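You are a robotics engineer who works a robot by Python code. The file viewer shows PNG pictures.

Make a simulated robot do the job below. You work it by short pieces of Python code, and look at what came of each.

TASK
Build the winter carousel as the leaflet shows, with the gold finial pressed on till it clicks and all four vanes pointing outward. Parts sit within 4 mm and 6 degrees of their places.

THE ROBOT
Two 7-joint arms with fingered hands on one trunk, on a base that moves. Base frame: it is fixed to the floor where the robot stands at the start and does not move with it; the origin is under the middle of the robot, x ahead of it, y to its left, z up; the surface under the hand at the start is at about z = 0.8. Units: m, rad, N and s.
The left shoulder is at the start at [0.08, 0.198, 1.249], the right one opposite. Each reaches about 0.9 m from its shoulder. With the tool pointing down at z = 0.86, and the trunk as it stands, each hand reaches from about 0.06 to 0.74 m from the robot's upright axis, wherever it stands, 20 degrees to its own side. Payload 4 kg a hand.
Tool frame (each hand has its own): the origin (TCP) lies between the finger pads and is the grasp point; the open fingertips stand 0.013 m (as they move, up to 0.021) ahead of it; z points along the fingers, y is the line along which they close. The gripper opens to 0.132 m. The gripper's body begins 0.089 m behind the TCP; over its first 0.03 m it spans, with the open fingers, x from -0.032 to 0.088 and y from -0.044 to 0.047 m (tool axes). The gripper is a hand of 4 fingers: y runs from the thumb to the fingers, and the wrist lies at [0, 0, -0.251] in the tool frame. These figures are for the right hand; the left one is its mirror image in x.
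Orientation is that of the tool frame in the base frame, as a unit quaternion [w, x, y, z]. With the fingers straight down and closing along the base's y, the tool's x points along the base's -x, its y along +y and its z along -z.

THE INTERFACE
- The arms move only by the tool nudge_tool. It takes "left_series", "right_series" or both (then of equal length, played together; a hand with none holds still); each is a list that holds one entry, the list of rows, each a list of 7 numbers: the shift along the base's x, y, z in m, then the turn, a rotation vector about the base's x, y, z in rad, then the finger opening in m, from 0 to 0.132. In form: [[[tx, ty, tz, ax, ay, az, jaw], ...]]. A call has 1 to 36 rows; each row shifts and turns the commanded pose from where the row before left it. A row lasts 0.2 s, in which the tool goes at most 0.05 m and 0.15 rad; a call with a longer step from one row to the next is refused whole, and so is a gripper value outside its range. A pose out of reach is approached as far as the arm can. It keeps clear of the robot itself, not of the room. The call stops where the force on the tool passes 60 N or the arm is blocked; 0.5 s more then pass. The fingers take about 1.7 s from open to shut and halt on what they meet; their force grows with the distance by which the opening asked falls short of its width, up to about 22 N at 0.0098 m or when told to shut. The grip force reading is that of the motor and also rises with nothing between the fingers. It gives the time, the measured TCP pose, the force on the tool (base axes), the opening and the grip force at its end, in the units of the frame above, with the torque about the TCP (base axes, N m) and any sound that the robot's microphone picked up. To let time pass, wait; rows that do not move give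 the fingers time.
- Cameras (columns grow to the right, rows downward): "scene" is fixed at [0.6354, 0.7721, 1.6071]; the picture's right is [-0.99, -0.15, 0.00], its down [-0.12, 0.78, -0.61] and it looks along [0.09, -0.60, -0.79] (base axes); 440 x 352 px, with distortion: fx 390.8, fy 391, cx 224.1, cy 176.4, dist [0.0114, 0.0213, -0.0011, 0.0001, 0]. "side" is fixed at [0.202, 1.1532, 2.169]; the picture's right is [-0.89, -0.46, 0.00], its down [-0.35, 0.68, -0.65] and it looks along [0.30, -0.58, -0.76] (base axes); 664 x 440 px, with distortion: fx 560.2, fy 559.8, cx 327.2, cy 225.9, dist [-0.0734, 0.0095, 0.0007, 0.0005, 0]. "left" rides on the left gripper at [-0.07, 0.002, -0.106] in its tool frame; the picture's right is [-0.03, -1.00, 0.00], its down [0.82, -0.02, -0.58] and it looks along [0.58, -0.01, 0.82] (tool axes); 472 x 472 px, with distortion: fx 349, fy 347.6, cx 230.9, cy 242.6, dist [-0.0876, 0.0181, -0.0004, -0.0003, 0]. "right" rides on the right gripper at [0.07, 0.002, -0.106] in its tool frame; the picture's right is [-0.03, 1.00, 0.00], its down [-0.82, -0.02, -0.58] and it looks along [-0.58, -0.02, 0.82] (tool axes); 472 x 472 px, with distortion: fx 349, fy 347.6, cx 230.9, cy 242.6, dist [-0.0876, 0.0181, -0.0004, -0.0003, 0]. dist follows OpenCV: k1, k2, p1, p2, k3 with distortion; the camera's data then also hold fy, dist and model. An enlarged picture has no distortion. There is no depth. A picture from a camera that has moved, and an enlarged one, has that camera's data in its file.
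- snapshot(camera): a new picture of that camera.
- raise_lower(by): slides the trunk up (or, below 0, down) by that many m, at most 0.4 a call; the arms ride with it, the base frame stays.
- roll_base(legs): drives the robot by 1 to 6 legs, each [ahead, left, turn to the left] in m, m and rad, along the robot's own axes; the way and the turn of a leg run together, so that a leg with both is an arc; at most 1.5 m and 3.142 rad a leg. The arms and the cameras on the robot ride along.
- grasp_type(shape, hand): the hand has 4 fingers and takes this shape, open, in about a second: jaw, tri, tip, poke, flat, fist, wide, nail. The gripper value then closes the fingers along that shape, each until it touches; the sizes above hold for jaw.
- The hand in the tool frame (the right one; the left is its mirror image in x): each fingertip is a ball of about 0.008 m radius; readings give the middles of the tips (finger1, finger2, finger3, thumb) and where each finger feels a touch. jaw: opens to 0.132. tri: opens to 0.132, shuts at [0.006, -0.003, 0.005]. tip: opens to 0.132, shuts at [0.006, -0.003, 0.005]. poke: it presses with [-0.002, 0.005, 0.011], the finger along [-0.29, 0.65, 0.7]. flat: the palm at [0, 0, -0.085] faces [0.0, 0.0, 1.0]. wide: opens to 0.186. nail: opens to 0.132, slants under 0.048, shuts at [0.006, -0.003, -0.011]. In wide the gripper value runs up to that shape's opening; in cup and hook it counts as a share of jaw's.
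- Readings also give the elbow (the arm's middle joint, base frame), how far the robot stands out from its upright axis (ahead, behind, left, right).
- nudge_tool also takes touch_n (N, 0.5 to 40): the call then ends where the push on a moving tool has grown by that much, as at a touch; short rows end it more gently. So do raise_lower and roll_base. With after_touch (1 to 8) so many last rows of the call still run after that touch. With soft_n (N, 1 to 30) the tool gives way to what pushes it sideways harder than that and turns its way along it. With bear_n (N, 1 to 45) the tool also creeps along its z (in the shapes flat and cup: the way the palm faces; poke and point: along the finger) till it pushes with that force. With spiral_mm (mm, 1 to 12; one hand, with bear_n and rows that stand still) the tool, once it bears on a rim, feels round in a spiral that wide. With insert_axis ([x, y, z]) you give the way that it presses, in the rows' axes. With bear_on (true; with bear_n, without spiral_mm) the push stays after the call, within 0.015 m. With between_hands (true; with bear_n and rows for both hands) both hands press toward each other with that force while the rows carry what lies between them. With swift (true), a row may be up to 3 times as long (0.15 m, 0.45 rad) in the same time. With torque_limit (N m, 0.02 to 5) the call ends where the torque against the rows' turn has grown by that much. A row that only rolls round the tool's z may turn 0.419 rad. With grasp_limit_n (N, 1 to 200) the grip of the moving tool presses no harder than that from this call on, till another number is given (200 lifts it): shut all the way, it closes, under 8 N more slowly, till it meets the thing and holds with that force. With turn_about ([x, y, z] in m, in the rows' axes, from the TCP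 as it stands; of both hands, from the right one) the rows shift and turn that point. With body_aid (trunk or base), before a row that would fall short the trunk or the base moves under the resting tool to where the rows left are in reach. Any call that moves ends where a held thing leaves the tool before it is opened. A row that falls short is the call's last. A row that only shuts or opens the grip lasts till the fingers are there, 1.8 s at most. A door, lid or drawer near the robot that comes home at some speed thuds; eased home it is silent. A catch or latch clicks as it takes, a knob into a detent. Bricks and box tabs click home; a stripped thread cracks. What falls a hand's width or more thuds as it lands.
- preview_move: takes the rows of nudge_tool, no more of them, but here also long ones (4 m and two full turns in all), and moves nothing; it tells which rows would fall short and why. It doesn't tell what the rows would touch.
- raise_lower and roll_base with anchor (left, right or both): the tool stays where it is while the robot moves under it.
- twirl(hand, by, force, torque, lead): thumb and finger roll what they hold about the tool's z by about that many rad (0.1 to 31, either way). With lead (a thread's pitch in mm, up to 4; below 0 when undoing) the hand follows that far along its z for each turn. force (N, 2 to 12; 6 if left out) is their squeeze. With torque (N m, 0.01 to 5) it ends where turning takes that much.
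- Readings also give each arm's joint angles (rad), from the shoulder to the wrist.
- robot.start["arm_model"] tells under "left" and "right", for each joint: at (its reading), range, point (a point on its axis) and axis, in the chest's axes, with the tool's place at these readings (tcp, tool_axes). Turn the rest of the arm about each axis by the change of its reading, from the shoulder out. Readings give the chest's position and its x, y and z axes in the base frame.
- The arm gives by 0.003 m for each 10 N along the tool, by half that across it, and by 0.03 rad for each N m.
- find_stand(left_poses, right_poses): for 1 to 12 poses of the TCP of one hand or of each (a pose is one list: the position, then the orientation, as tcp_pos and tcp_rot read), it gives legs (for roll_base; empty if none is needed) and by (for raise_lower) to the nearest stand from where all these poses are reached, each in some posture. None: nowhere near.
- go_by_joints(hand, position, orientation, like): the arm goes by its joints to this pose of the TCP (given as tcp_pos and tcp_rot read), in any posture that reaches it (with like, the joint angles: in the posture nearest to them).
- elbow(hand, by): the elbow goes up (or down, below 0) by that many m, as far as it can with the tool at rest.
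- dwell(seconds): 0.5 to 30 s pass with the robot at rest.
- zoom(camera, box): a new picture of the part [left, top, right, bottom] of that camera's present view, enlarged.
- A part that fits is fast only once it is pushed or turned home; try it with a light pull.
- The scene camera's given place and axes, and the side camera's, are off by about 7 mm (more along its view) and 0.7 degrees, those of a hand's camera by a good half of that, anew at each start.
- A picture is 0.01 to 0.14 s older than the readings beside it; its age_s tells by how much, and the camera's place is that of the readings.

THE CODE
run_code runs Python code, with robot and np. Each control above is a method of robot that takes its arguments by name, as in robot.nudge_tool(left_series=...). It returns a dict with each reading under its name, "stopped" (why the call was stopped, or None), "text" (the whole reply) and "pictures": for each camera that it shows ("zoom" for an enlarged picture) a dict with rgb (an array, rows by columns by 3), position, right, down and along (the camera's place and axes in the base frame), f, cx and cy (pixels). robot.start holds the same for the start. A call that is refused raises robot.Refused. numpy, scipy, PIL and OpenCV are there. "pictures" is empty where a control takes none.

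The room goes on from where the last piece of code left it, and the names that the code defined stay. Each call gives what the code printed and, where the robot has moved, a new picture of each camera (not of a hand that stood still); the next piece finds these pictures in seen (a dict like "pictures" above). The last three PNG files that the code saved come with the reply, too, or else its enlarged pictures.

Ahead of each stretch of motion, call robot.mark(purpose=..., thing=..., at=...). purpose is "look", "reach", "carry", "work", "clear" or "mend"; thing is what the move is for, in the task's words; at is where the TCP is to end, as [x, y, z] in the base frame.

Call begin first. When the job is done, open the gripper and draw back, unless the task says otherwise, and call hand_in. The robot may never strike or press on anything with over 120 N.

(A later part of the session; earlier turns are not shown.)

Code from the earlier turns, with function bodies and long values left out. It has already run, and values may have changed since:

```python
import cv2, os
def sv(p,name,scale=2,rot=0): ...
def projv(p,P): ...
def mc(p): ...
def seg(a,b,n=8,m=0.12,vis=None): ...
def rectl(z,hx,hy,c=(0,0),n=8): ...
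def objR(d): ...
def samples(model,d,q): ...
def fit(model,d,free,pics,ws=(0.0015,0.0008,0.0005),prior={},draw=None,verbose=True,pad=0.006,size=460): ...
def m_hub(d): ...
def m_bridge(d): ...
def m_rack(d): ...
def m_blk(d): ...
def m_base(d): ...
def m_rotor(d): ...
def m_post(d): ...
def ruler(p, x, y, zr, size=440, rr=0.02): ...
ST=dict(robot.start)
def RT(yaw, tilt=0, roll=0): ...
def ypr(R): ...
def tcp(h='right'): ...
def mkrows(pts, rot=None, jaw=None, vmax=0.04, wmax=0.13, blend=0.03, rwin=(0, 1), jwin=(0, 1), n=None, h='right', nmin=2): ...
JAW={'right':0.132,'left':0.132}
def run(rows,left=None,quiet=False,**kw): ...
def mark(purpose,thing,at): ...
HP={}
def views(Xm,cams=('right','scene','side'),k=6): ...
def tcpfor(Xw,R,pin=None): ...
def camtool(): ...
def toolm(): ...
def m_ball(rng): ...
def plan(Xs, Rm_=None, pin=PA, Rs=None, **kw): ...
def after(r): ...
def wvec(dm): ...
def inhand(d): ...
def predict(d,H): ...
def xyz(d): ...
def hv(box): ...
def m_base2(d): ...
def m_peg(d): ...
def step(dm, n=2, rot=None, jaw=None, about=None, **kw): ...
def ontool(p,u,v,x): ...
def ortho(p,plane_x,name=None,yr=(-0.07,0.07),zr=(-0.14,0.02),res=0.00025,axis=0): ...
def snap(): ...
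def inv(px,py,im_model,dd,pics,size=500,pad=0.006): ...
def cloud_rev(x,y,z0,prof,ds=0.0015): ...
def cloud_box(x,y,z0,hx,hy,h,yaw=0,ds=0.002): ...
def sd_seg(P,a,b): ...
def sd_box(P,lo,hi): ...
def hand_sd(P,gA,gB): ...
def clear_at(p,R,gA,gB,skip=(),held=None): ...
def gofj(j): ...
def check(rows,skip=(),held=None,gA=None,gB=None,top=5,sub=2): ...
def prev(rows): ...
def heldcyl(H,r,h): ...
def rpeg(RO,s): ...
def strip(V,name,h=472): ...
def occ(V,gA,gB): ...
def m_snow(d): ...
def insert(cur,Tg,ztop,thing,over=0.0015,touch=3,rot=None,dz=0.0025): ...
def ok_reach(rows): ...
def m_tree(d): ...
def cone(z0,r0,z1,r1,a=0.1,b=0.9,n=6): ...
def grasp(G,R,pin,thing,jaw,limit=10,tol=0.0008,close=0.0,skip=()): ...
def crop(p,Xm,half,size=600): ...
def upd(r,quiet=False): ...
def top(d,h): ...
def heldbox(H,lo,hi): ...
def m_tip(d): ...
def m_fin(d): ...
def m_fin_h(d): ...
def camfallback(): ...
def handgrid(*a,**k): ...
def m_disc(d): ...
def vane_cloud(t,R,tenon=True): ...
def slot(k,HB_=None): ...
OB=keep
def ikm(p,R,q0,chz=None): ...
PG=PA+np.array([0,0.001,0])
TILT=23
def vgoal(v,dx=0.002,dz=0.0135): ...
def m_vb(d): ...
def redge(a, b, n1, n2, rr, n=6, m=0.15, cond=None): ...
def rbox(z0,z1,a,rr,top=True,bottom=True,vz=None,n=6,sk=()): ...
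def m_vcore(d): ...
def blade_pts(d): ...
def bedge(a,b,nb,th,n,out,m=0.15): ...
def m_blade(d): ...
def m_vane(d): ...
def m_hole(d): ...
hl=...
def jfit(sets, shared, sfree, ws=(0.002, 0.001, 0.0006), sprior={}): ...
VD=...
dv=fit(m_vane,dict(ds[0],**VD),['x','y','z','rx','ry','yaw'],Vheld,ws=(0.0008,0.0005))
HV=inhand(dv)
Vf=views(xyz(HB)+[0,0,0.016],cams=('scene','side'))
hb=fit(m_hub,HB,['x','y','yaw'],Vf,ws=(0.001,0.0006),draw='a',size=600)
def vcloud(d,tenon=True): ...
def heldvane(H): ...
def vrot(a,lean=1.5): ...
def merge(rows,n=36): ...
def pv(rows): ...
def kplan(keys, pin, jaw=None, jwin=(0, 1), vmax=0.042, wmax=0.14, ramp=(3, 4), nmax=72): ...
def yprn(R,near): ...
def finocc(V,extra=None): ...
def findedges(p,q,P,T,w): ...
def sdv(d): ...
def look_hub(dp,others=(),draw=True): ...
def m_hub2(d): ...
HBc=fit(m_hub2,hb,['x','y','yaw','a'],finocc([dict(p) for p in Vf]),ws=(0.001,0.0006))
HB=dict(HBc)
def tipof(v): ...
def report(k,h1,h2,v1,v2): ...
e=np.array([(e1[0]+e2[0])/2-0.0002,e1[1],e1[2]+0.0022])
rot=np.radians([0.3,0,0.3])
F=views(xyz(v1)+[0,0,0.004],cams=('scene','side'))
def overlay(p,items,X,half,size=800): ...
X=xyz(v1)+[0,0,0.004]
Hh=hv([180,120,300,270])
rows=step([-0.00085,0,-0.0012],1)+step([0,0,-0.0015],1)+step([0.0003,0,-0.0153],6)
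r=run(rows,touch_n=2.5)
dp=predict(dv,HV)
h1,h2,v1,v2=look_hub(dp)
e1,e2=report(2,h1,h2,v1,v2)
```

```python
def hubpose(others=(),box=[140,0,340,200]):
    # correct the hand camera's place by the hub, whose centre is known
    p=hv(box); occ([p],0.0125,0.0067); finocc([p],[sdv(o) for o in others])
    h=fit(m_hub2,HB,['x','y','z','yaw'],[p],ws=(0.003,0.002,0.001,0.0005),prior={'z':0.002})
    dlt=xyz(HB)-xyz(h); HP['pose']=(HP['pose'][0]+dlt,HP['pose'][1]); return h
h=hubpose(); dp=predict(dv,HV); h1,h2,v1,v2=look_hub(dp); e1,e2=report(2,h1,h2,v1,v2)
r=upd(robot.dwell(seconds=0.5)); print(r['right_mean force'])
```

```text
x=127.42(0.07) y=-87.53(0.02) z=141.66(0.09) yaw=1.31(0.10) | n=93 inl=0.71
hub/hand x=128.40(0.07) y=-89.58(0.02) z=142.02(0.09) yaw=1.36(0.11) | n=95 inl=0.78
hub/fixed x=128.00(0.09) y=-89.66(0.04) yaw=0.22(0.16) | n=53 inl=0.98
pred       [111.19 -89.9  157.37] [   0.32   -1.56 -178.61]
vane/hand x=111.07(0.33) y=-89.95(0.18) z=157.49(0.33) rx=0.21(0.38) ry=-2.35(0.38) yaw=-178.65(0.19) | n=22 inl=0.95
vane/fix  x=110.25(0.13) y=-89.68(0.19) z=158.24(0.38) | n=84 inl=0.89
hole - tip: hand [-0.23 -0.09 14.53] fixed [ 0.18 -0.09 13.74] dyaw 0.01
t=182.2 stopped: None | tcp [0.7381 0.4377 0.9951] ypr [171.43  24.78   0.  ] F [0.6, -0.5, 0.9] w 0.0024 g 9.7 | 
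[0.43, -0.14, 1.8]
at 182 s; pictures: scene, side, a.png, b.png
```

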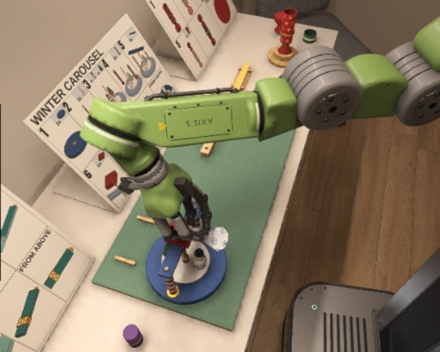

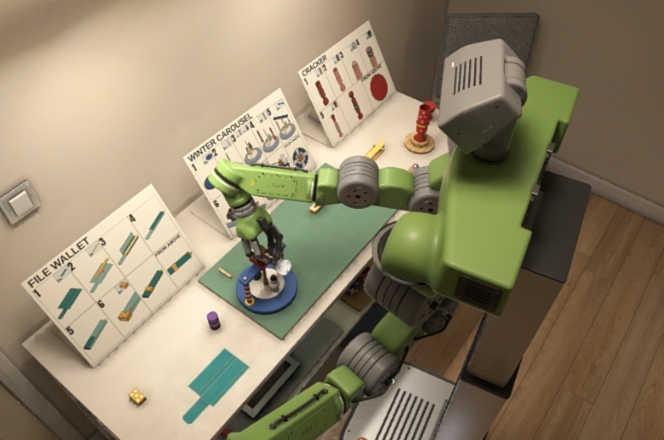

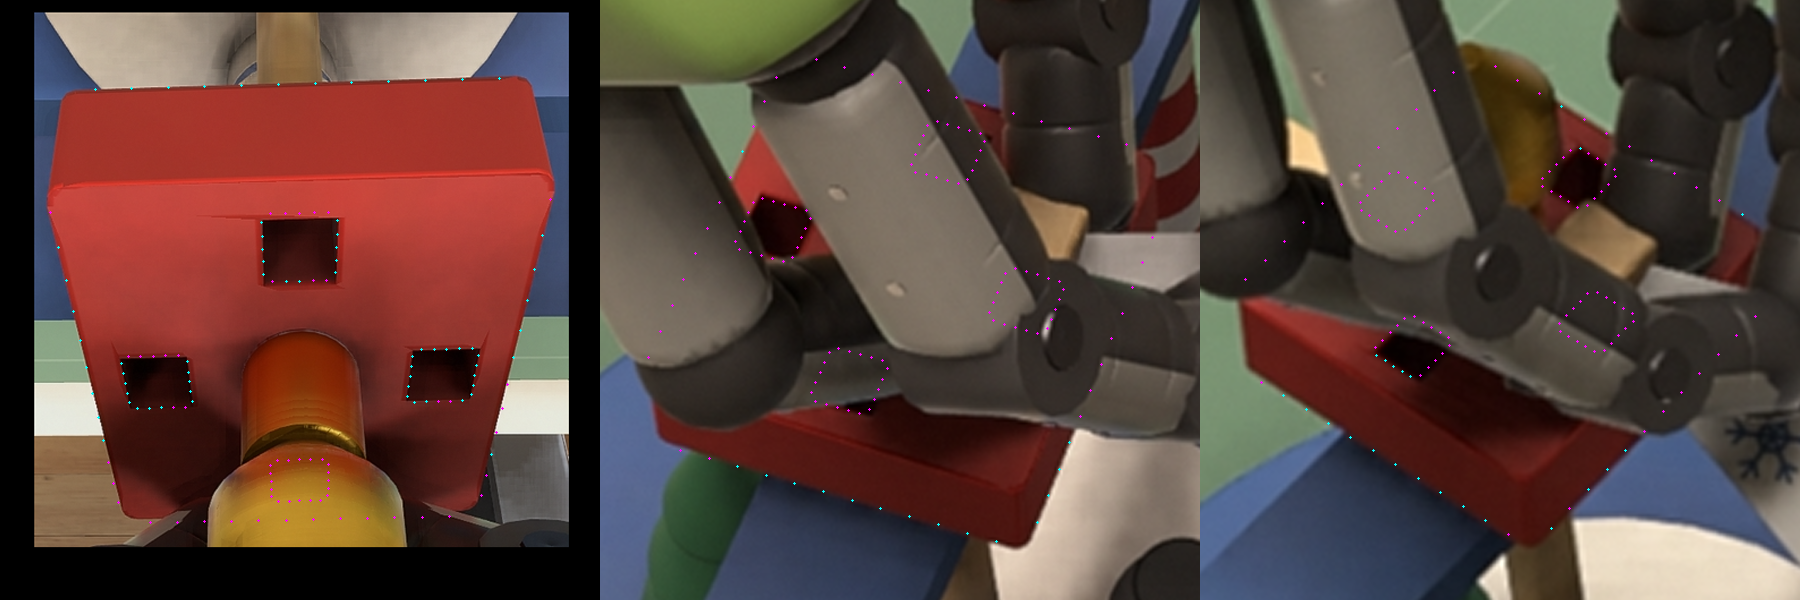

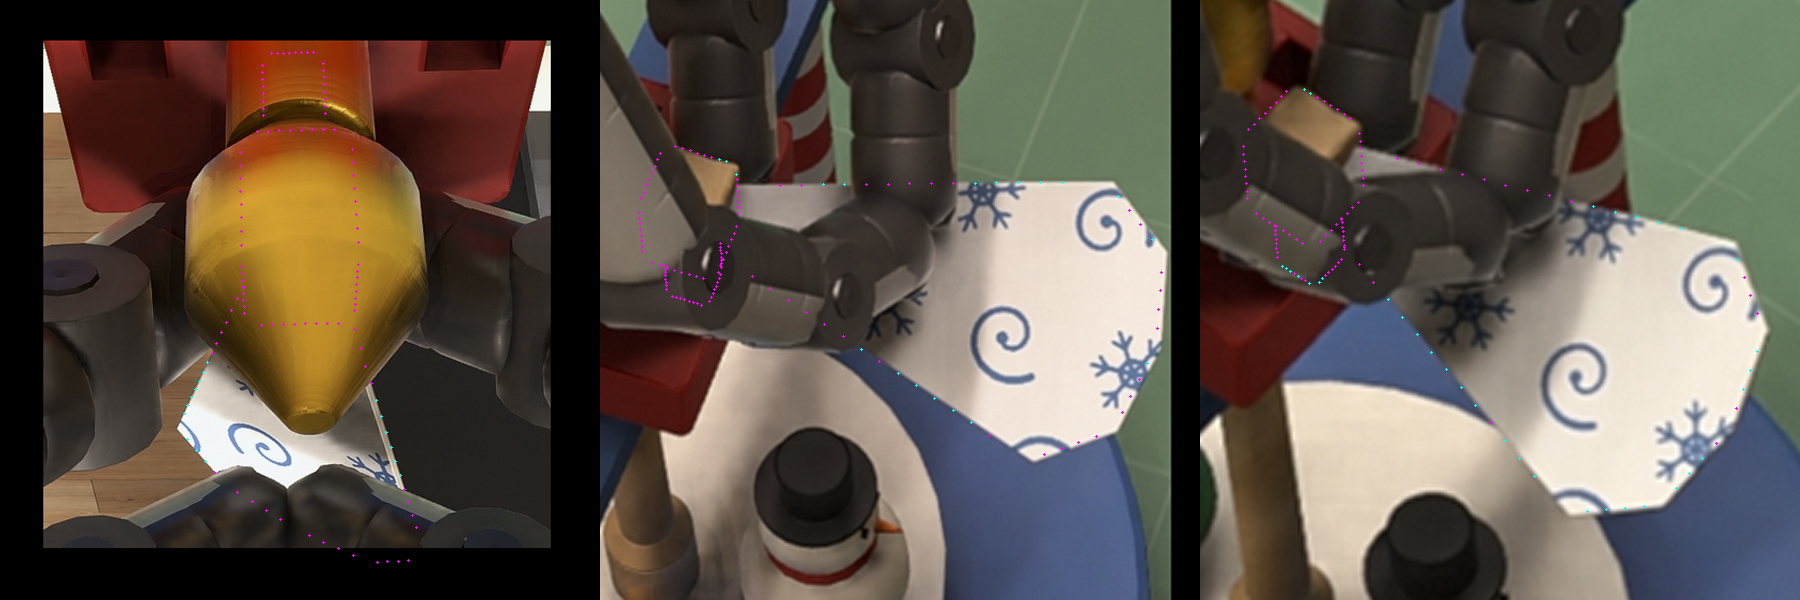

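```python
S,a=slot(2); Rv=vrot(a,3.0); PLACED={}
def vdict(S,a,lean=3.0):
    return dict(VD,x=S[0],y=S[1],z=S[2],rx=-np.sin(a)*np.radians(lean),ry=np.cos(a)*np.radians(lean),yaw=a)
PLACED[2]=vdict(S+[0,0,0.0002],a); OB['pv2']=vcloud(PLACED[2],False)
RV={i:vdict([0.2009,y,0.0183],0,3.0) for i,y in((1,-0.4635),(2,-0.5155),(3,-0.5675))}
for i in RV: OB['vane%d'%i]=vcloud(RV[i],False)
def vG(v): return xyz(v)+objR(v)@[0.0016,0,0.0132]
pm,Rm=toolm(); a0=pm+Rm@PG; A0=yprn(Rm,180); G=vG(RV[1]); Ag=(0.2,23,0)
j0=JAW['right']; JAW['right']=0.026
keys=[(a0+[-0.003,0,0.018],A0),(a0+[-0.024,-0.002,0.040],A0-[5,3,0]),([0.075,-0.115,0.215],(145,13,0)),([0.10,-0.185,0.215],(92,6,0)),([0.150,-0.30,0.20],(42,10,0)),(G+[-0.014,0.012,0.085],(4,21,0)),(G+[-0.006,0,0.036],Ag)]
rows,end=kplan(keys,PG,jaw=0.026); check(rows,top=8); pv(rows); JAW['right']=j0
```

```text
rows 28 clearance: [('pv2-A', np.float64(1.3), 1), ('fin-A', np.float64(6.5), 1), ('pv2-B', np.float64(7.9), 1), ('hub-A', np.float64(9.3), 1), ('rotor-A', np.float64(14.0), 1), ('vane1-A', np.float64(25.5), 28), ('vane2-A', np.float64(33.1), 28), ('hub-B', np.float64(34.4), 1)]
28 every row is in reach
at 182 s; pictures: scene, side
```

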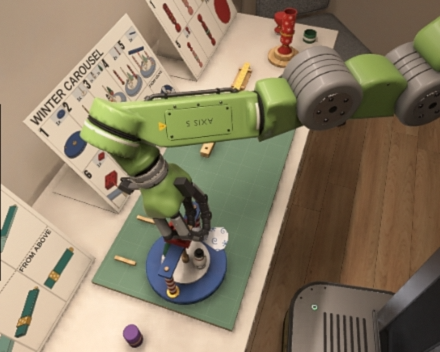

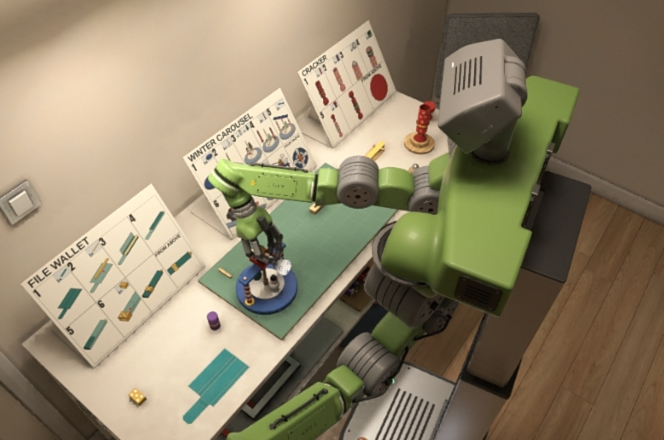

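```python
mark('clear','first vane',tcp()[0]); r=run([[0,0,0,0,0,0,0.026]])
snap(); handgrid(add=False); h=hubpose([PLACED[2]])
pm,Rm=toolm(); a0=pm+Rm@PG; A0=yprn(Rm,180); print(a0*1000)
keys=[(a0+[-0.002,0,0.018],A0),(a0+[-0.022,-0.002,0.040],A0-[5,3,0]),([0.075,-0.115,0.215],(145,13,0)),([0.10,-0.185,0.215],(92,6,0)),([0.150,-0.30,0.20],(42,10,0)),(G+[-0.014,0.012,0.085],(4,21,0)),(G+[-0.006,0,0.036],Ag)]
rows,end=kplan(keys,PG,jaw=0.026,ramp=(4,4)); check(rows,top=8); pv(rows)
F=views(xyz(PLACED[2])+[-0.02,0,0.005],cams=('scene','side')); occ(F,0.0187,0.0187)
v=fit(m_vane,PLACED[2],['x','y','z','ry','yaw'],finocc(F),ws=(0.0015,0.0008),prior={'x':0.0005,'y':0.0005,'z':0.001},draw='a',size=700)
```

```text
t=183.7 stopped: None | tcp [0.7377 0.4367 0.9946] ypr [171.43  24.78   0.  ] F [0.5, -1.0, 0.8] w 0.0245 g 0.0 | right joints allow a turn about the tool's z of: [5.236, -0.873]
grid n 17 med 0.007 dc [ 0.2003 -0.286  -0.212   1.1387  0.4236  0.6834]
tool by grid - by reading (mm) [-0.0845 -0.3278  0.2847] ypr(mat) [-178.62   24.7     0.04]
x=128.76(0.04) y=-88.64(0.02) z=142.24(0.06) yaw=1.69(0.05) | n=100 inl=0.97
[108.4499 -89.5071 169.7182]
rows 29 clearance: [('pv2-A', np.float64(3.6), 1), ('pv2-B', np.float64(7.0), 1), ('hub-A', np.float64(7.6), 1), ('fin-A', np.float64(8.3), 1), ('rotor-A', np.float64(15.5), 1), ('vane1-A', np.float64(25.5), 29), ('vane2-A', np.float64(33.1), 29), ('hub-B', np.float64(33.4), 1)]
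29 every row is in reach
x=111.02(0.12) y=-89.86(0.15) z=159.27(0.29) ry=-4.24(0.26) yaw=181.89(0.14) | n=120 inl=0.91
at 184 s; pictures: scene, right, side, a.png
```

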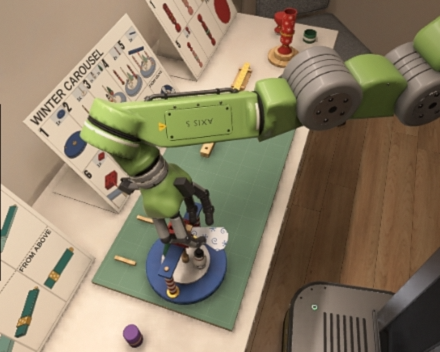

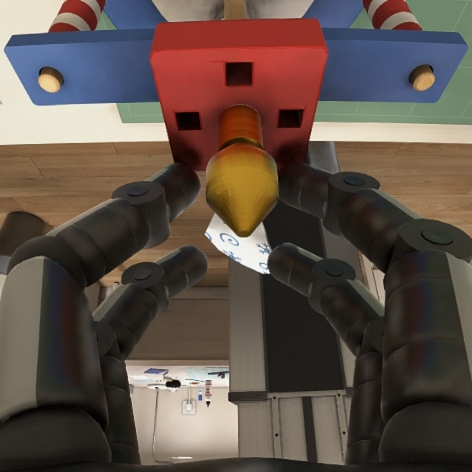

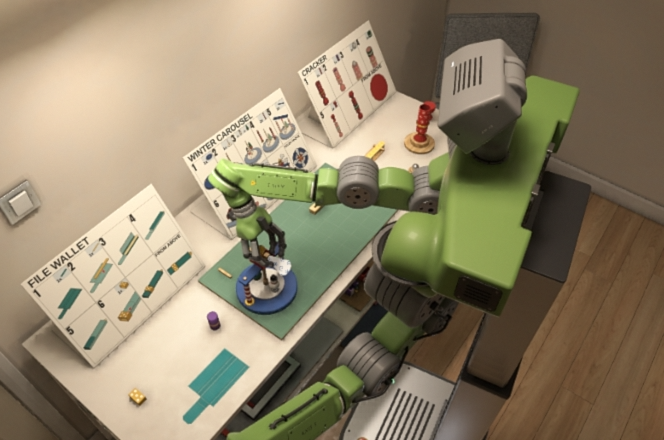

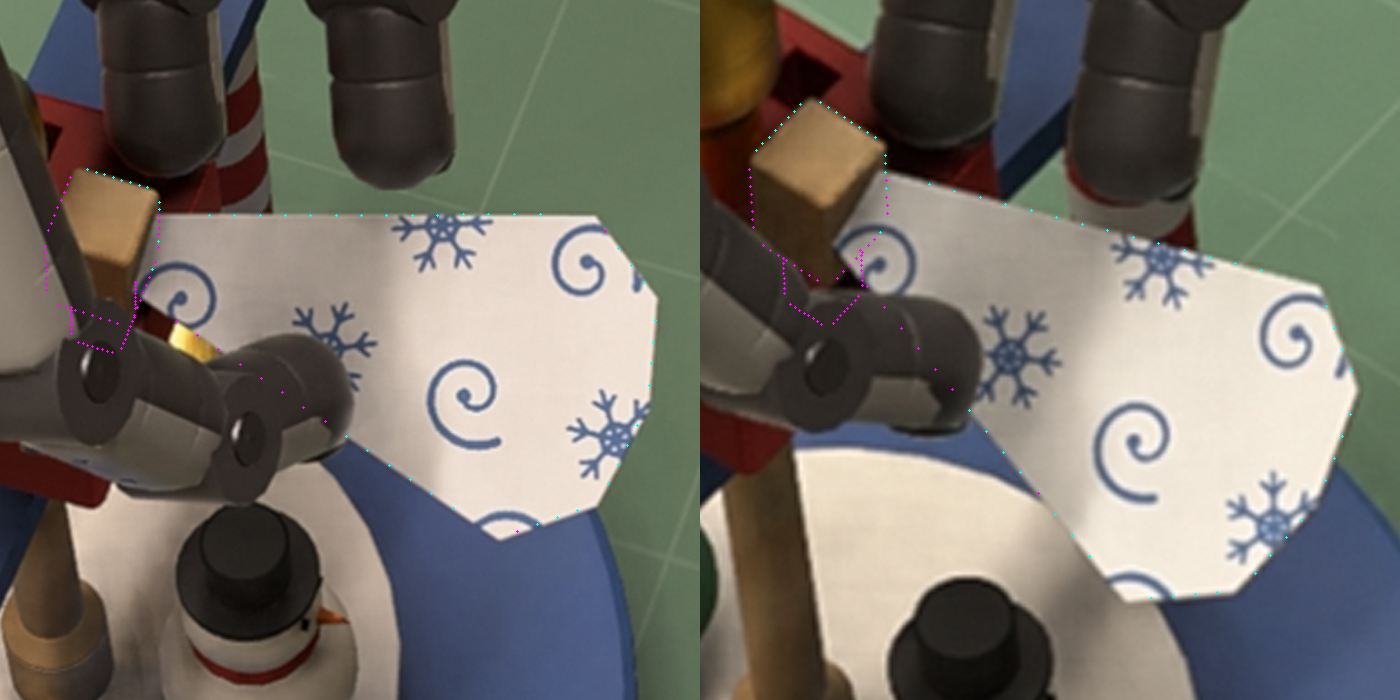

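```python
mark('reach','second vane',end); r=run(rows)
snap(); handgrid(add=False); pm,Rm=toolm(); print((pm+Rm@PG)*1000,ypr(Rm),ST['right_joint angles'])
def m_vb(d): return rbox(0,d['h'],d['a'],0.0008,n=8)
def m_vrack(d): return m_vb(d)+m_blade(d)
def look_rack(v):
    V=[hv([190,70,280,230])]+views(xyz(v)+[0.02,0,0.009],cams=('scene','side')); occ(V,0.0187,0.0187)
    return fit(m_vrack,v,['x','y','z','rx','ry','yaw'],V,ws=(0.0012,0.0006,0.0004),prior={'z':0.0002,'ry':0.015,'rx':0.015},draw='a',size=600)
vr=look_rack(RV[1])
F=views(xyz(HB)+[-0.015,0,0.02],cams=('scene','side'),k=5); finocc(F,[sdv(PLACED[2])])
hb=fit(m_hub2,HB,['x','y','yaw','rx','ry'],F,ws=(0.0012,0.0006)); finocc(F)
v=fit(m_vrack,PLACED[2],['x','y','z','rx','ry','yaw'],F,ws=(0.0015,0.0008),prior={'x':0.0005,'y':0.0005,'z':0.001},draw='b',size=700)
```

```text
t=189.9 stopped: None | tcp [0.7887 0.0465 0.8927] ypr [-9.94 23.17 -0.07] F [0.0, -1.2, 0.1] w 0.025 g 0.0 | right joints allow a turn about the tool's z of: [2.094, -3.84]
grid n 26 med 0.021 dc [ 0.1194 -0.0665  0.5082  0.6913  1.1138 -0.2982]
tool by grid - by reading (mm) [ 0.0468 -0.3997 -0.4396] ypr(mat) [-0.07 23.06 -0.11]
[ 196.9269 -463.8281   67.75  ] [-0.07 23.06 -0.11] [0.37, -0.063, 0.457, 1.545, 2.621, 1.869, 0.796]
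x=200.98(0.05) y=-463.70(0.03) z=18.46(0.06) rx=0.27(0.11) ry=3.63(0.06) yaw=-0.03(0.04) | n=248 inl=0.92
x=128.62(0.07) y=-89.53(0.06) yaw=1.43(0.14) rx=-0.24(0.23) ry=0.17(0.28) | n=164 inl=1.00
x=110.70(0.09) y=-89.29(0.15) z=159.68(0.26) rx=1.19(0.45) ry=-3.67(0.22) yaw=181.76(0.12) | n=182 inl=0.96
at 190 s; pictures: scene, right, side, a.png, b.png
```

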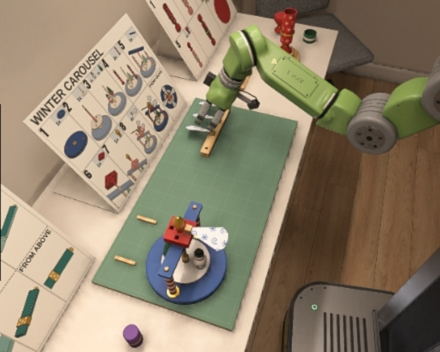

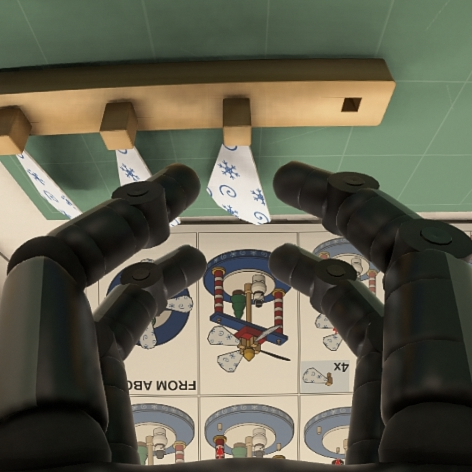

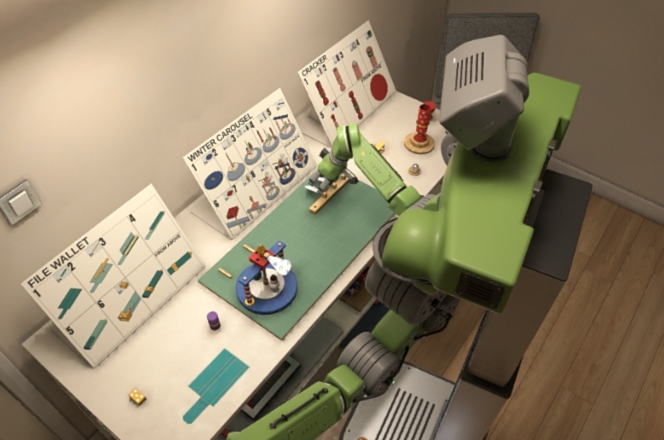

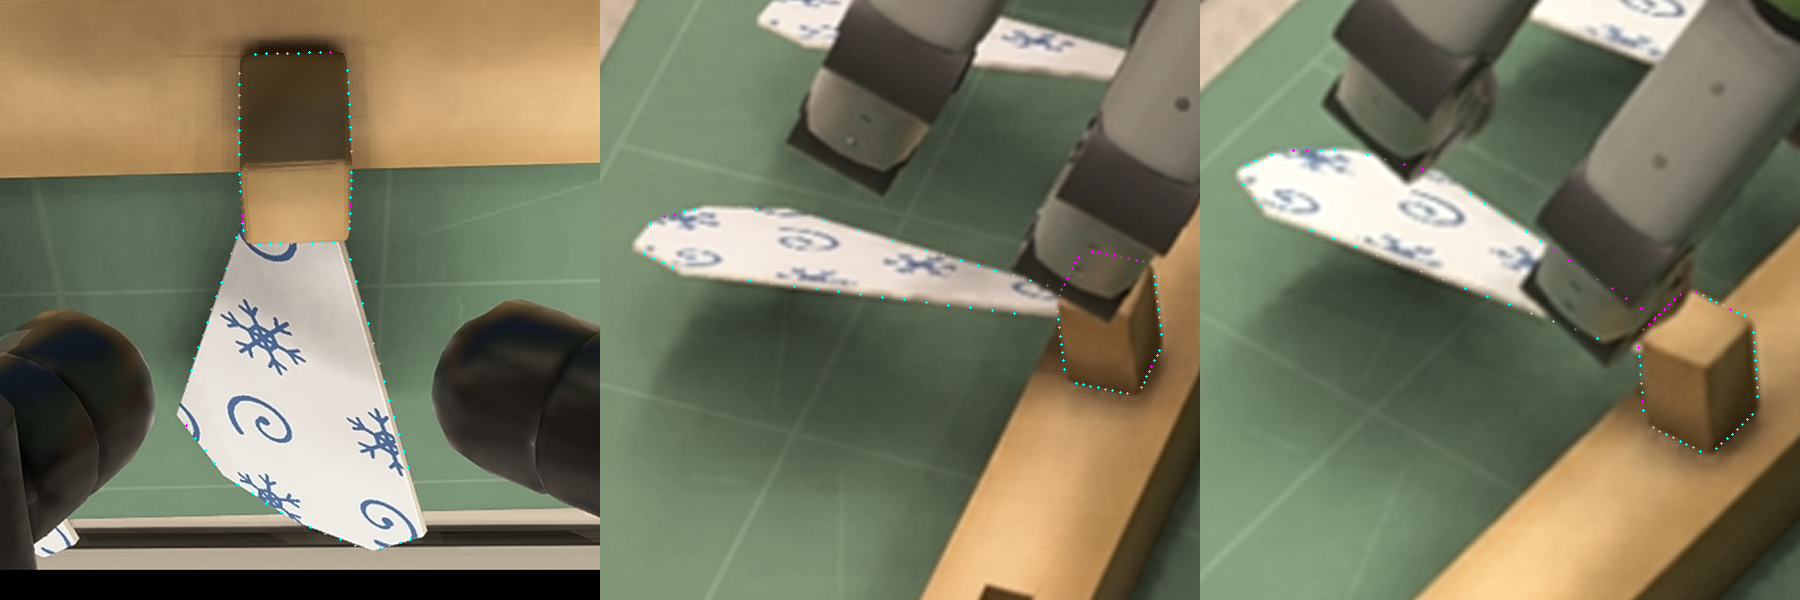

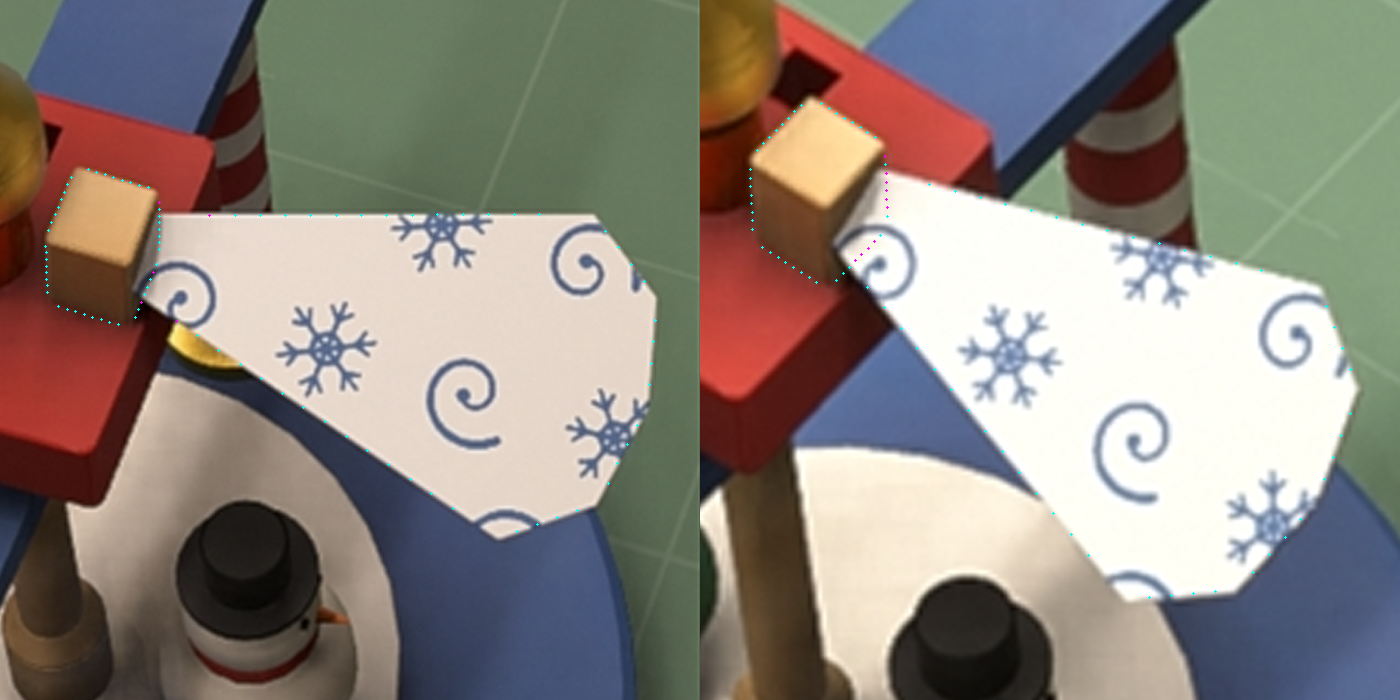

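```python
HB=dict(hb,rx=0,ry=0); S,a=slot(2); u=np.array([np.cos(a),np.sin(a),0])
Vr=[hv([190,70,280,230])]+views(xyz(vr)+[0.02,0,0.009],cams=('scene','side')); occ(Vr,0.0187,0.0187)
p2=vdict(S+u*0.0005+[0,0,0.0004],a,3.6)
ds=jfit([(m_vrack,p2,['x','y','z','rx','ry','yaw'],F,{'x':0.0001,'y':0.0001,'z':0.00005,'rx':0.01,'ry':0.01}),(m_vrack,vr,['x','y','z','rx','ry','yaw'],Vr,{'z':0.0001})],VD,['w0','x1','w1','x2','w2','x3','zb','p','th','h','a'],ws=(0.001,0.0006),sprior={'th':0.0003,'h':0.0001,'a':0.0001})
for k in ['w0','x1','w1','x2','w2','x3','zb','p','th']: VD[k]=ds[0][k]
PLACED[2]=dict(ds[0],**VD); OB['pv2']=vcloud(PLACED[2],False); vr=dict(ds[1],**VD)
def vG(v): return xyz(v)+objR(v)@[0.0023,0,0.0139]
G=vG(vr); print(G*1000)
r=grasp(G,RT(0.1,TILT),PG,'second vane',0.026,limit=10,tol=0.0006)
pm,Rm=toolm(); print('pinch',(pm+Rm@PG)*1000,ypr(Rm)); sv(hv([170,100,310,270]),'a',1.3)
```

```text
w0=5.29(0.07) x1=61.85(0.22) w1=21.96(0.07) x2=72.96(0.20) w2=14.07(0.26) x3=75.95(0.18) zb=11.12(0.15) p=32.05(0.33) th=1.12(0.16) h=17.84(0.09) a=5.98(0.02) #0x=111.07(0.07) #0y=-89.94(0.08) #0z=158.40(0.05) #0rx=0.93(0.48) #0ry=-3.31(0.28) #0yaw=181.27(0.16) #1x=200.89(0.07) #1y=-463.72(0.05) #1z=18.41(0.09) #1rx=0.09(0.22) #1ry=4.07(0.16) #1yaw=-0.01(0.04) inl 0.96
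[ 204.1706 -463.7432   32.1067]
rows 4 clearance: [('vane1-A', np.float64(3.8), 4), ('vane1-B', np.float64(4.9), 4), ('rack-A', np.float64(5.8), 4), ('vane2-A', np.float64(11.5), 4)]
t=191.1 stopped: None | tcp [0.7973 0.0464 0.856 ] ypr [-9.82 23.17 -0.1 ] F [-0.1, 0.7, 0.4] w 0.025 g 0.1 | right joints allow a turn about the tool's z of: [2.094, -3.84]
few grid points 6
pinch - target (tool axes) [-0.239  2.344  0.08 ]
t=191.6 stopped: None | tcp [0.7969 0.0431 0.8568] ypr [-9.94 23.17 -0.07] F [0.4, -0.6, 0.1] w 0.025 g 0.0 | right joints allow a turn about the tool's z of: [2.094, -3.84]
t=192.9 stopped: None | tcp [0.797  0.0432 0.8568] ypr [-9.82 23.17 -0.1 ] F [0.0, -0.1, -0.2] w 0.0037 g 9.4 | right joints allow a turn about the tool's z of: [2.094, -3.84]
[[0.0182, 0.0151, 0.0049], [-0.0185, 0.007, 0.0056], [-0.0181, -0.0063, 0.0056], [0.0181, -0.0117, 0.0052]] [[0.02, 0.0074, 0.0047], None, None, [0.0179, -0.004, 0.005]]
grid n 12 med 0.011 dc [ 0.3958 -0.1134  1.2063 -1.3268  1.5482  0.5433]
tool by grid - by reading (mm) [-0.5338 -0.1963 -0.4431] ypr(mat) [ 0.01 23.11 -0.21]
pinch [ 205.0967 -465.4905   31.8343] [ 0.01 23.11 -0.21]
at 193 s; pictures: scene, right, side, a.png
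```

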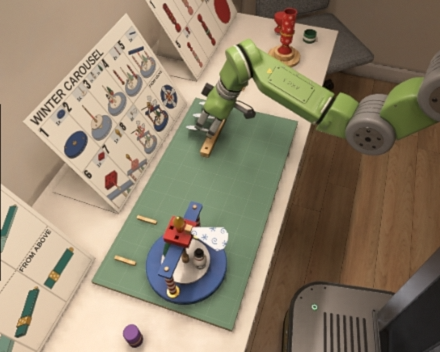

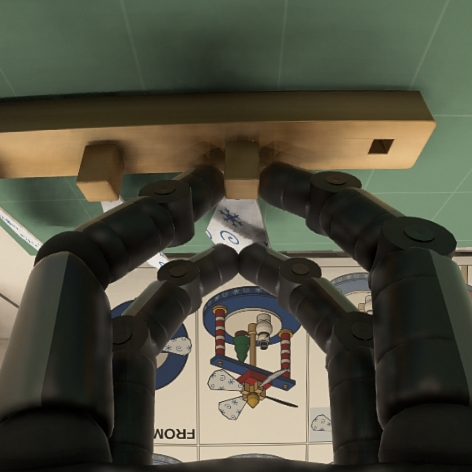

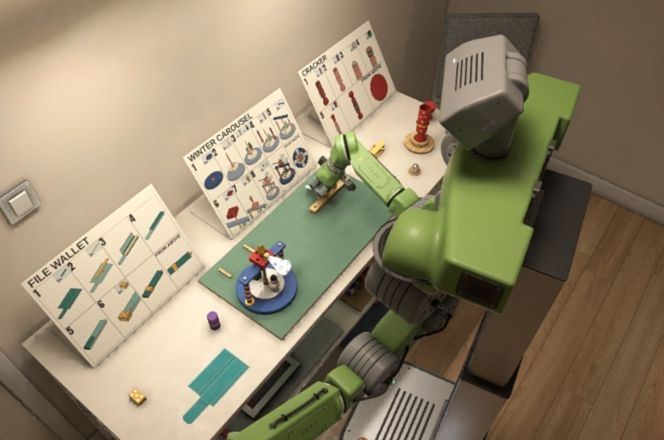

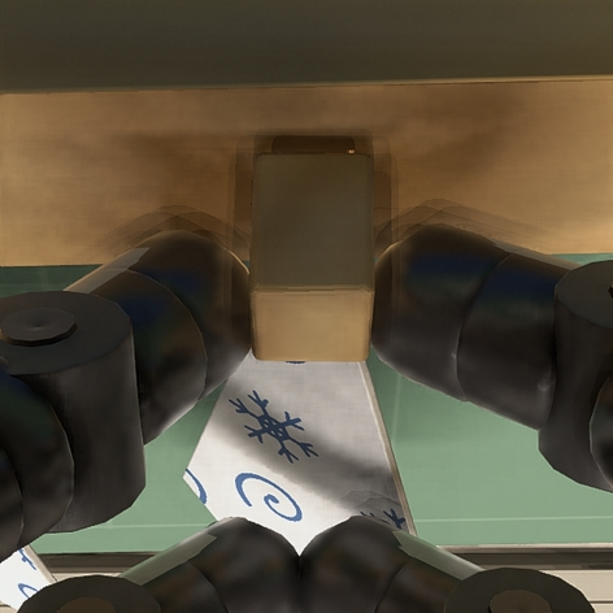

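```python
s=robot.snapshot(camera='right'); print({k:s[k] for k in s if k.startswith('right') and k!='right_joint angles'})
sv(hv([170,100,310,270]),'a',1.3)
Vk=views([0.2,-0.44,0.018],cams=('scene','side'),k=5); occ(Vk,0.0125,0.0067)
hl2=fit(m_hole,hl,['x','y'],Vk,ws=(0.002,0.001,0.0005),draw='b')
```

```text
{}
x=200.27(0.08) y=-411.41(0.10) | n=50 inl=1.00
at 193 s; pictures: a.png, b.png
```

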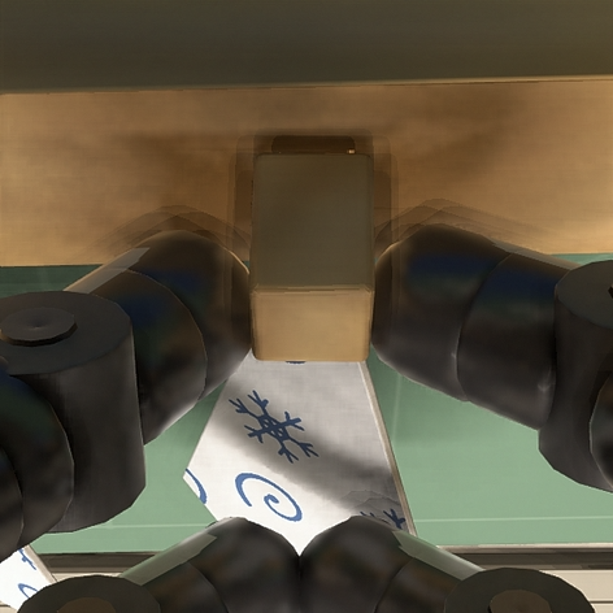

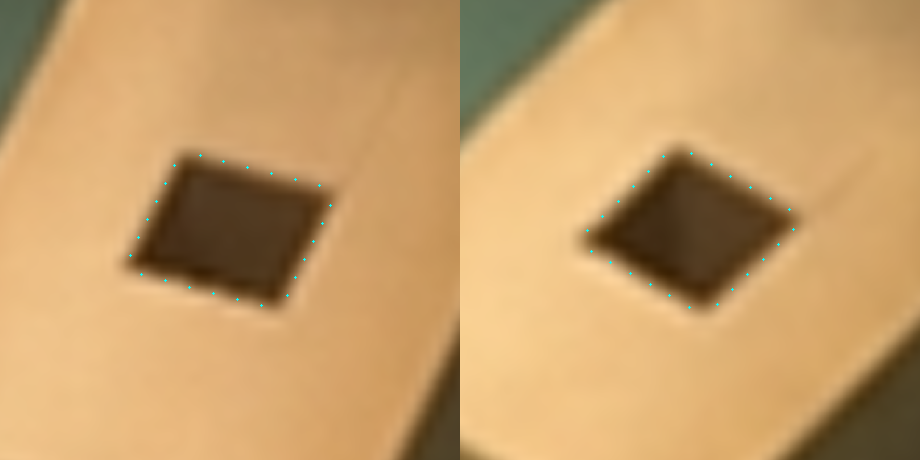

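```python
def lift_measure(name,vr):
    rows=[step([0,0,z],1)[0] for z in (0.003,0.007,0.009,0.012,0.009)]
    mark('carry',name,tcp()[0]+[0,0,0.04]); r=run(rows); print(ST['right_fingertips'],ST['right_touch'])
    snap(); handgrid(add=False); pm,Rm=toolm(); print('pinch',(pm+Rm@PG)*1000,ypr(Rm))
def held_fit(d0):
    Vh=[hv([190,110,290,260])]+views(xyz(d0)+[0.02,0,0.002],cams=('scene','side')); occ(Vh,0.0125,0.0067)
    dv=fit(m_vane,d0,['x','y','z','rx','ry','yaw'],Vh,ws=(0.002,0.001,0.0005),draw='a',size=640); pm,Rm=toolm()
    print('pinch in vane',(Rm@PG+pm-xyz(dv))@objR(dv)*1000); return dv
lift_measure('second vane',vr)
dv=held_fit(dict(vr,z=vr['z']+0.0405,y=vr['y']-0.0005)); HV=inhand(dv)
```

```text
t=194.4 stopped: None | tcp [0.7966 0.044  0.8955] ypr [-9.94 23.17 -0.07] F [-0.8, 1.0, 0.1] w 0.0035 g 10.0 | right joints allow a turn about the tool's z of: [2.094, -3.84]
[[0.0188, 0.013, 0.0045], [-0.018, 0.0061, 0.0044], [-0.0181, -0.0044, 0.0039], [0.0187, -0.0094, 0.0045]] [[0.0182, 0.0081, 0.0049], None, None, [0.0181, -0.0032, 0.0042]]
grid n 39 med 0.02 dc [-0.2126  0.0281  0.702  -0.2675 -0.4328 -1.7858]
tool by grid - by reading (mm) [ 0.2666 -0.8067  0.5013] ypr(mat) [-0.02 23.15 -0.19]
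pinch [ 205.3761 -465.3728   71.4678] [-0.02 23.15 -0.19]
x=201.01(0.04) y=-463.87(0.02) z=59.04(0.04) rx=1.31(0.07) ry=3.58(0.06) yaw=-0.02(0.04) | n=240 inl=0.93
pinch in vane [ 3.5817 -1.2109 12.7078]
at 194 s; pictures: scene, right, side, a.png
```

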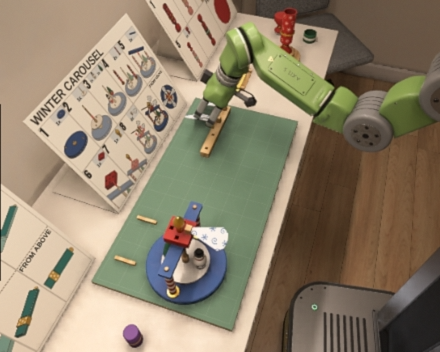

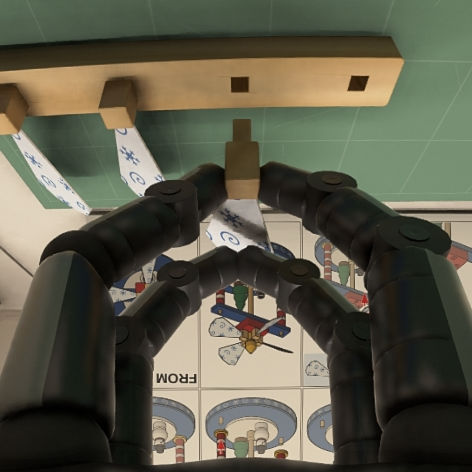

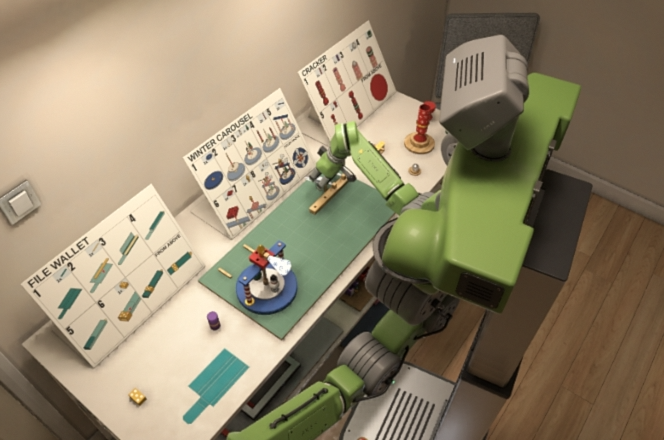

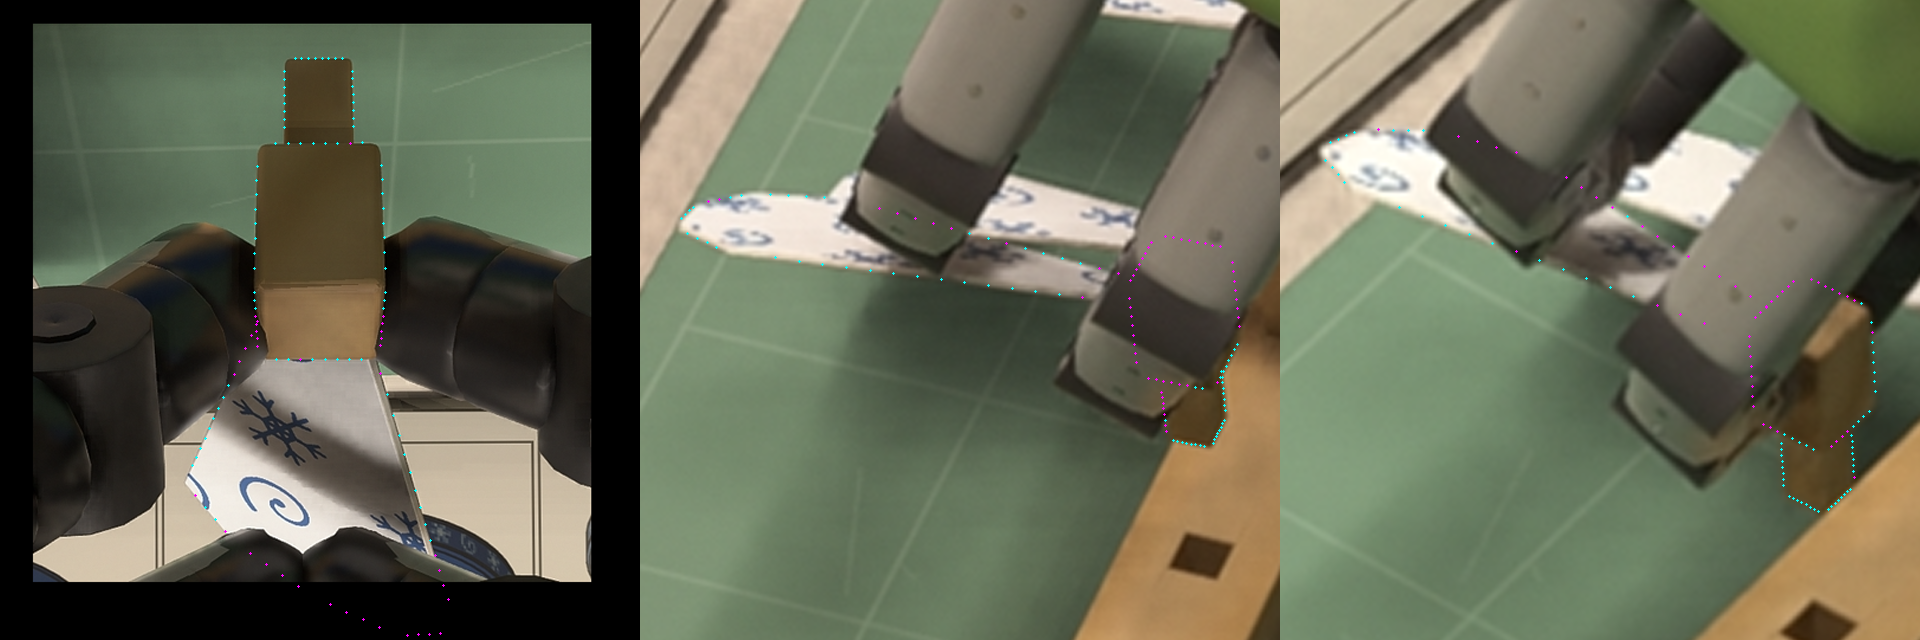

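```python
OB.pop('vane1',None)
S,a=slot(3); Rt=vrot(a,1.7)@HV[1].T; At=yprn(Rt,-90); u=np.array([np.cos(a),np.sin(a),0]); v0=xyz(dv); print(S,At)
Hv1=S+u*0.007+[0,0,0.0205]
keys=[(v0+[-0.008,0.012,0.06],(-4,22,0)),([0.165,-0.33,0.185],(-40,20,0)),([0.135,-0.20,0.200],(-78,23,0)),(Hv1+u*0.022+[0,0,0.004],At+[1,0,0]),(Hv1,At)]
rows,end=kplan(keys,HV[0]); check(rows,held=heldvane(HV),gA=0.0125,gB=0.0067,top=8); pv(rows)
dn=[[*wvec(-u*0.007+[0,0,-0.004]),0,0,0,0],[0,0,-0.008,0,0,0,0],[0,0,-0.0085,0,0,0,0]]
pv(rows+dn); check(rows+dn,held=heldvane(HV),gA=0.0125,gB=0.0067,top=8)
```

```text
[ 0.129  -0.1065  0.158 ] [-87.9588  25.0305  -1.6355]
rows 17 clearance: [('hub-held', np.float64(6.4), 17), ('fin-held', np.float64(7.6), 17), ('fin-A', np.float64(11.0), 17), ('pv2-held', np.float64(13.6), 17), ('rotor-held', np.float64(16.8), 17), ('pv2-A', np.float64(18.2), 17), ('hub-A', np.float64(25.2), 17), ('rotor-A', np.float64(25.4), 17)]
17 every row is in reach
20 every row is in reach
rows 20 clearance: [('hub-held', np.float64(-2.9), 20), ('fin-held', np.float64(0.7), 18), ('pv2-A', np.float64(2.9), 20), ('fin-A', np.float64(4.6), 19), ('hub-A', np.float64(4.6), 20), ('pv2-held', np.float64(7.5), 20), ('rotor-held', np.float64(8.0), 19), ('rotor-A', np.float64(12.2), 20)]
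at 194 s; pictures: scene, side
```

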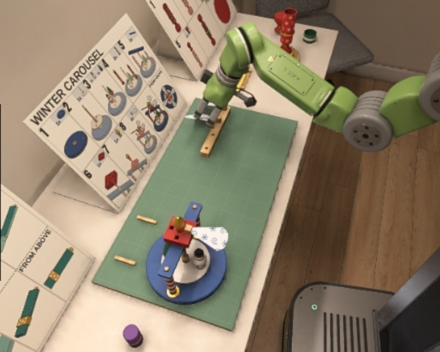

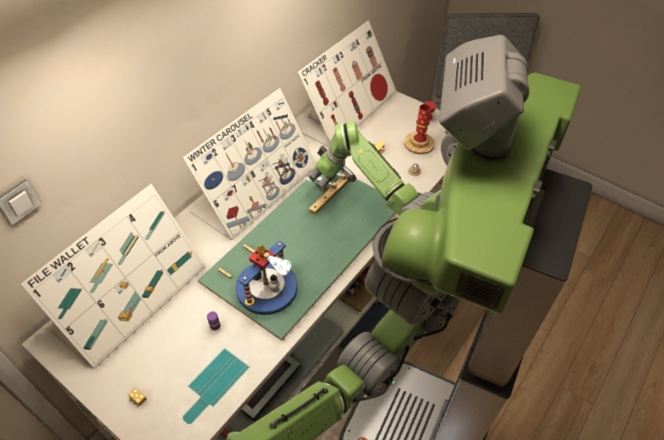

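```python
mark('carry','second vane',end); r=run(rows)
snap(); handgrid(add=False); dp=predict(dv,HV); print(xyz(dp)*1000,Hv1*1000,ST['right_joint angles'])
oth=list(PLACED.values()); h=hubpose(oth+[dp]); dp=predict(dv,HV)
h1,h2,v1,v2=look_hub(dp,oth); e1,e2=report(3,h1,h2,v1,v2)
```

```text
t=198.3 stopped: None | tcp [0.763  0.3898 1.0155] ypr [-97.6   24.98  -1.31] F [-0.2, -0.1, -0.6] w 0.0035 g 10.5 | right joints allow a turn about the tool's z of: [0.524, -5.585]
grid n 135 med 0.019 dc [ 0.9308  0.7363  0.1964 -0.1297  0.5858  0.4324]
tool by grid - by reading (mm) [ 0.216  -0.8211  0.6507] ypr(mat) [-87.56  24.87  -1.37]
[ 128.6851 -112.6257  178.6005] [ 129.2176 -113.5233  178.4892] [-0.571, 0.354, 1.114, 0.304, 1.525, 2.826, 2.468]
x=128.58(0.03) y=-89.48(0.10) z=141.85(0.14) yaw=1.48(0.09) | n=58 inl=0.90
hub/hand x=128.61(0.04) y=-89.48(0.16) z=142.08(0.20) yaw=1.43(0.12) | n=58 inl=0.88
hub/fixed x=128.59(0.04) y=-89.42(0.03) yaw=1.51(0.13) | n=128 inl=0.98
pred       [ 128.73 -112.68  178.74] [  1.87  -0.18 -88.06]
vane/hand x=128.67(0.04) y=-113.18(0.35) z=178.24(0.26) rx=1.85(0.09) ry=0.12(0.22) yaw=-87.98(0.05) | n=54 inl=0.89
vane/fix  x=128.73(0.13) y=-112.85(0.17) z=178.35(0.31) | n=112 inl=0.94
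hole - tip: hand [ 0.39  6.25 -6.17] fixed [ 0.33  5.98 -6.37] dyaw -0.58
at 198 s; pictures: scene, right, side, a.png, b.png
```

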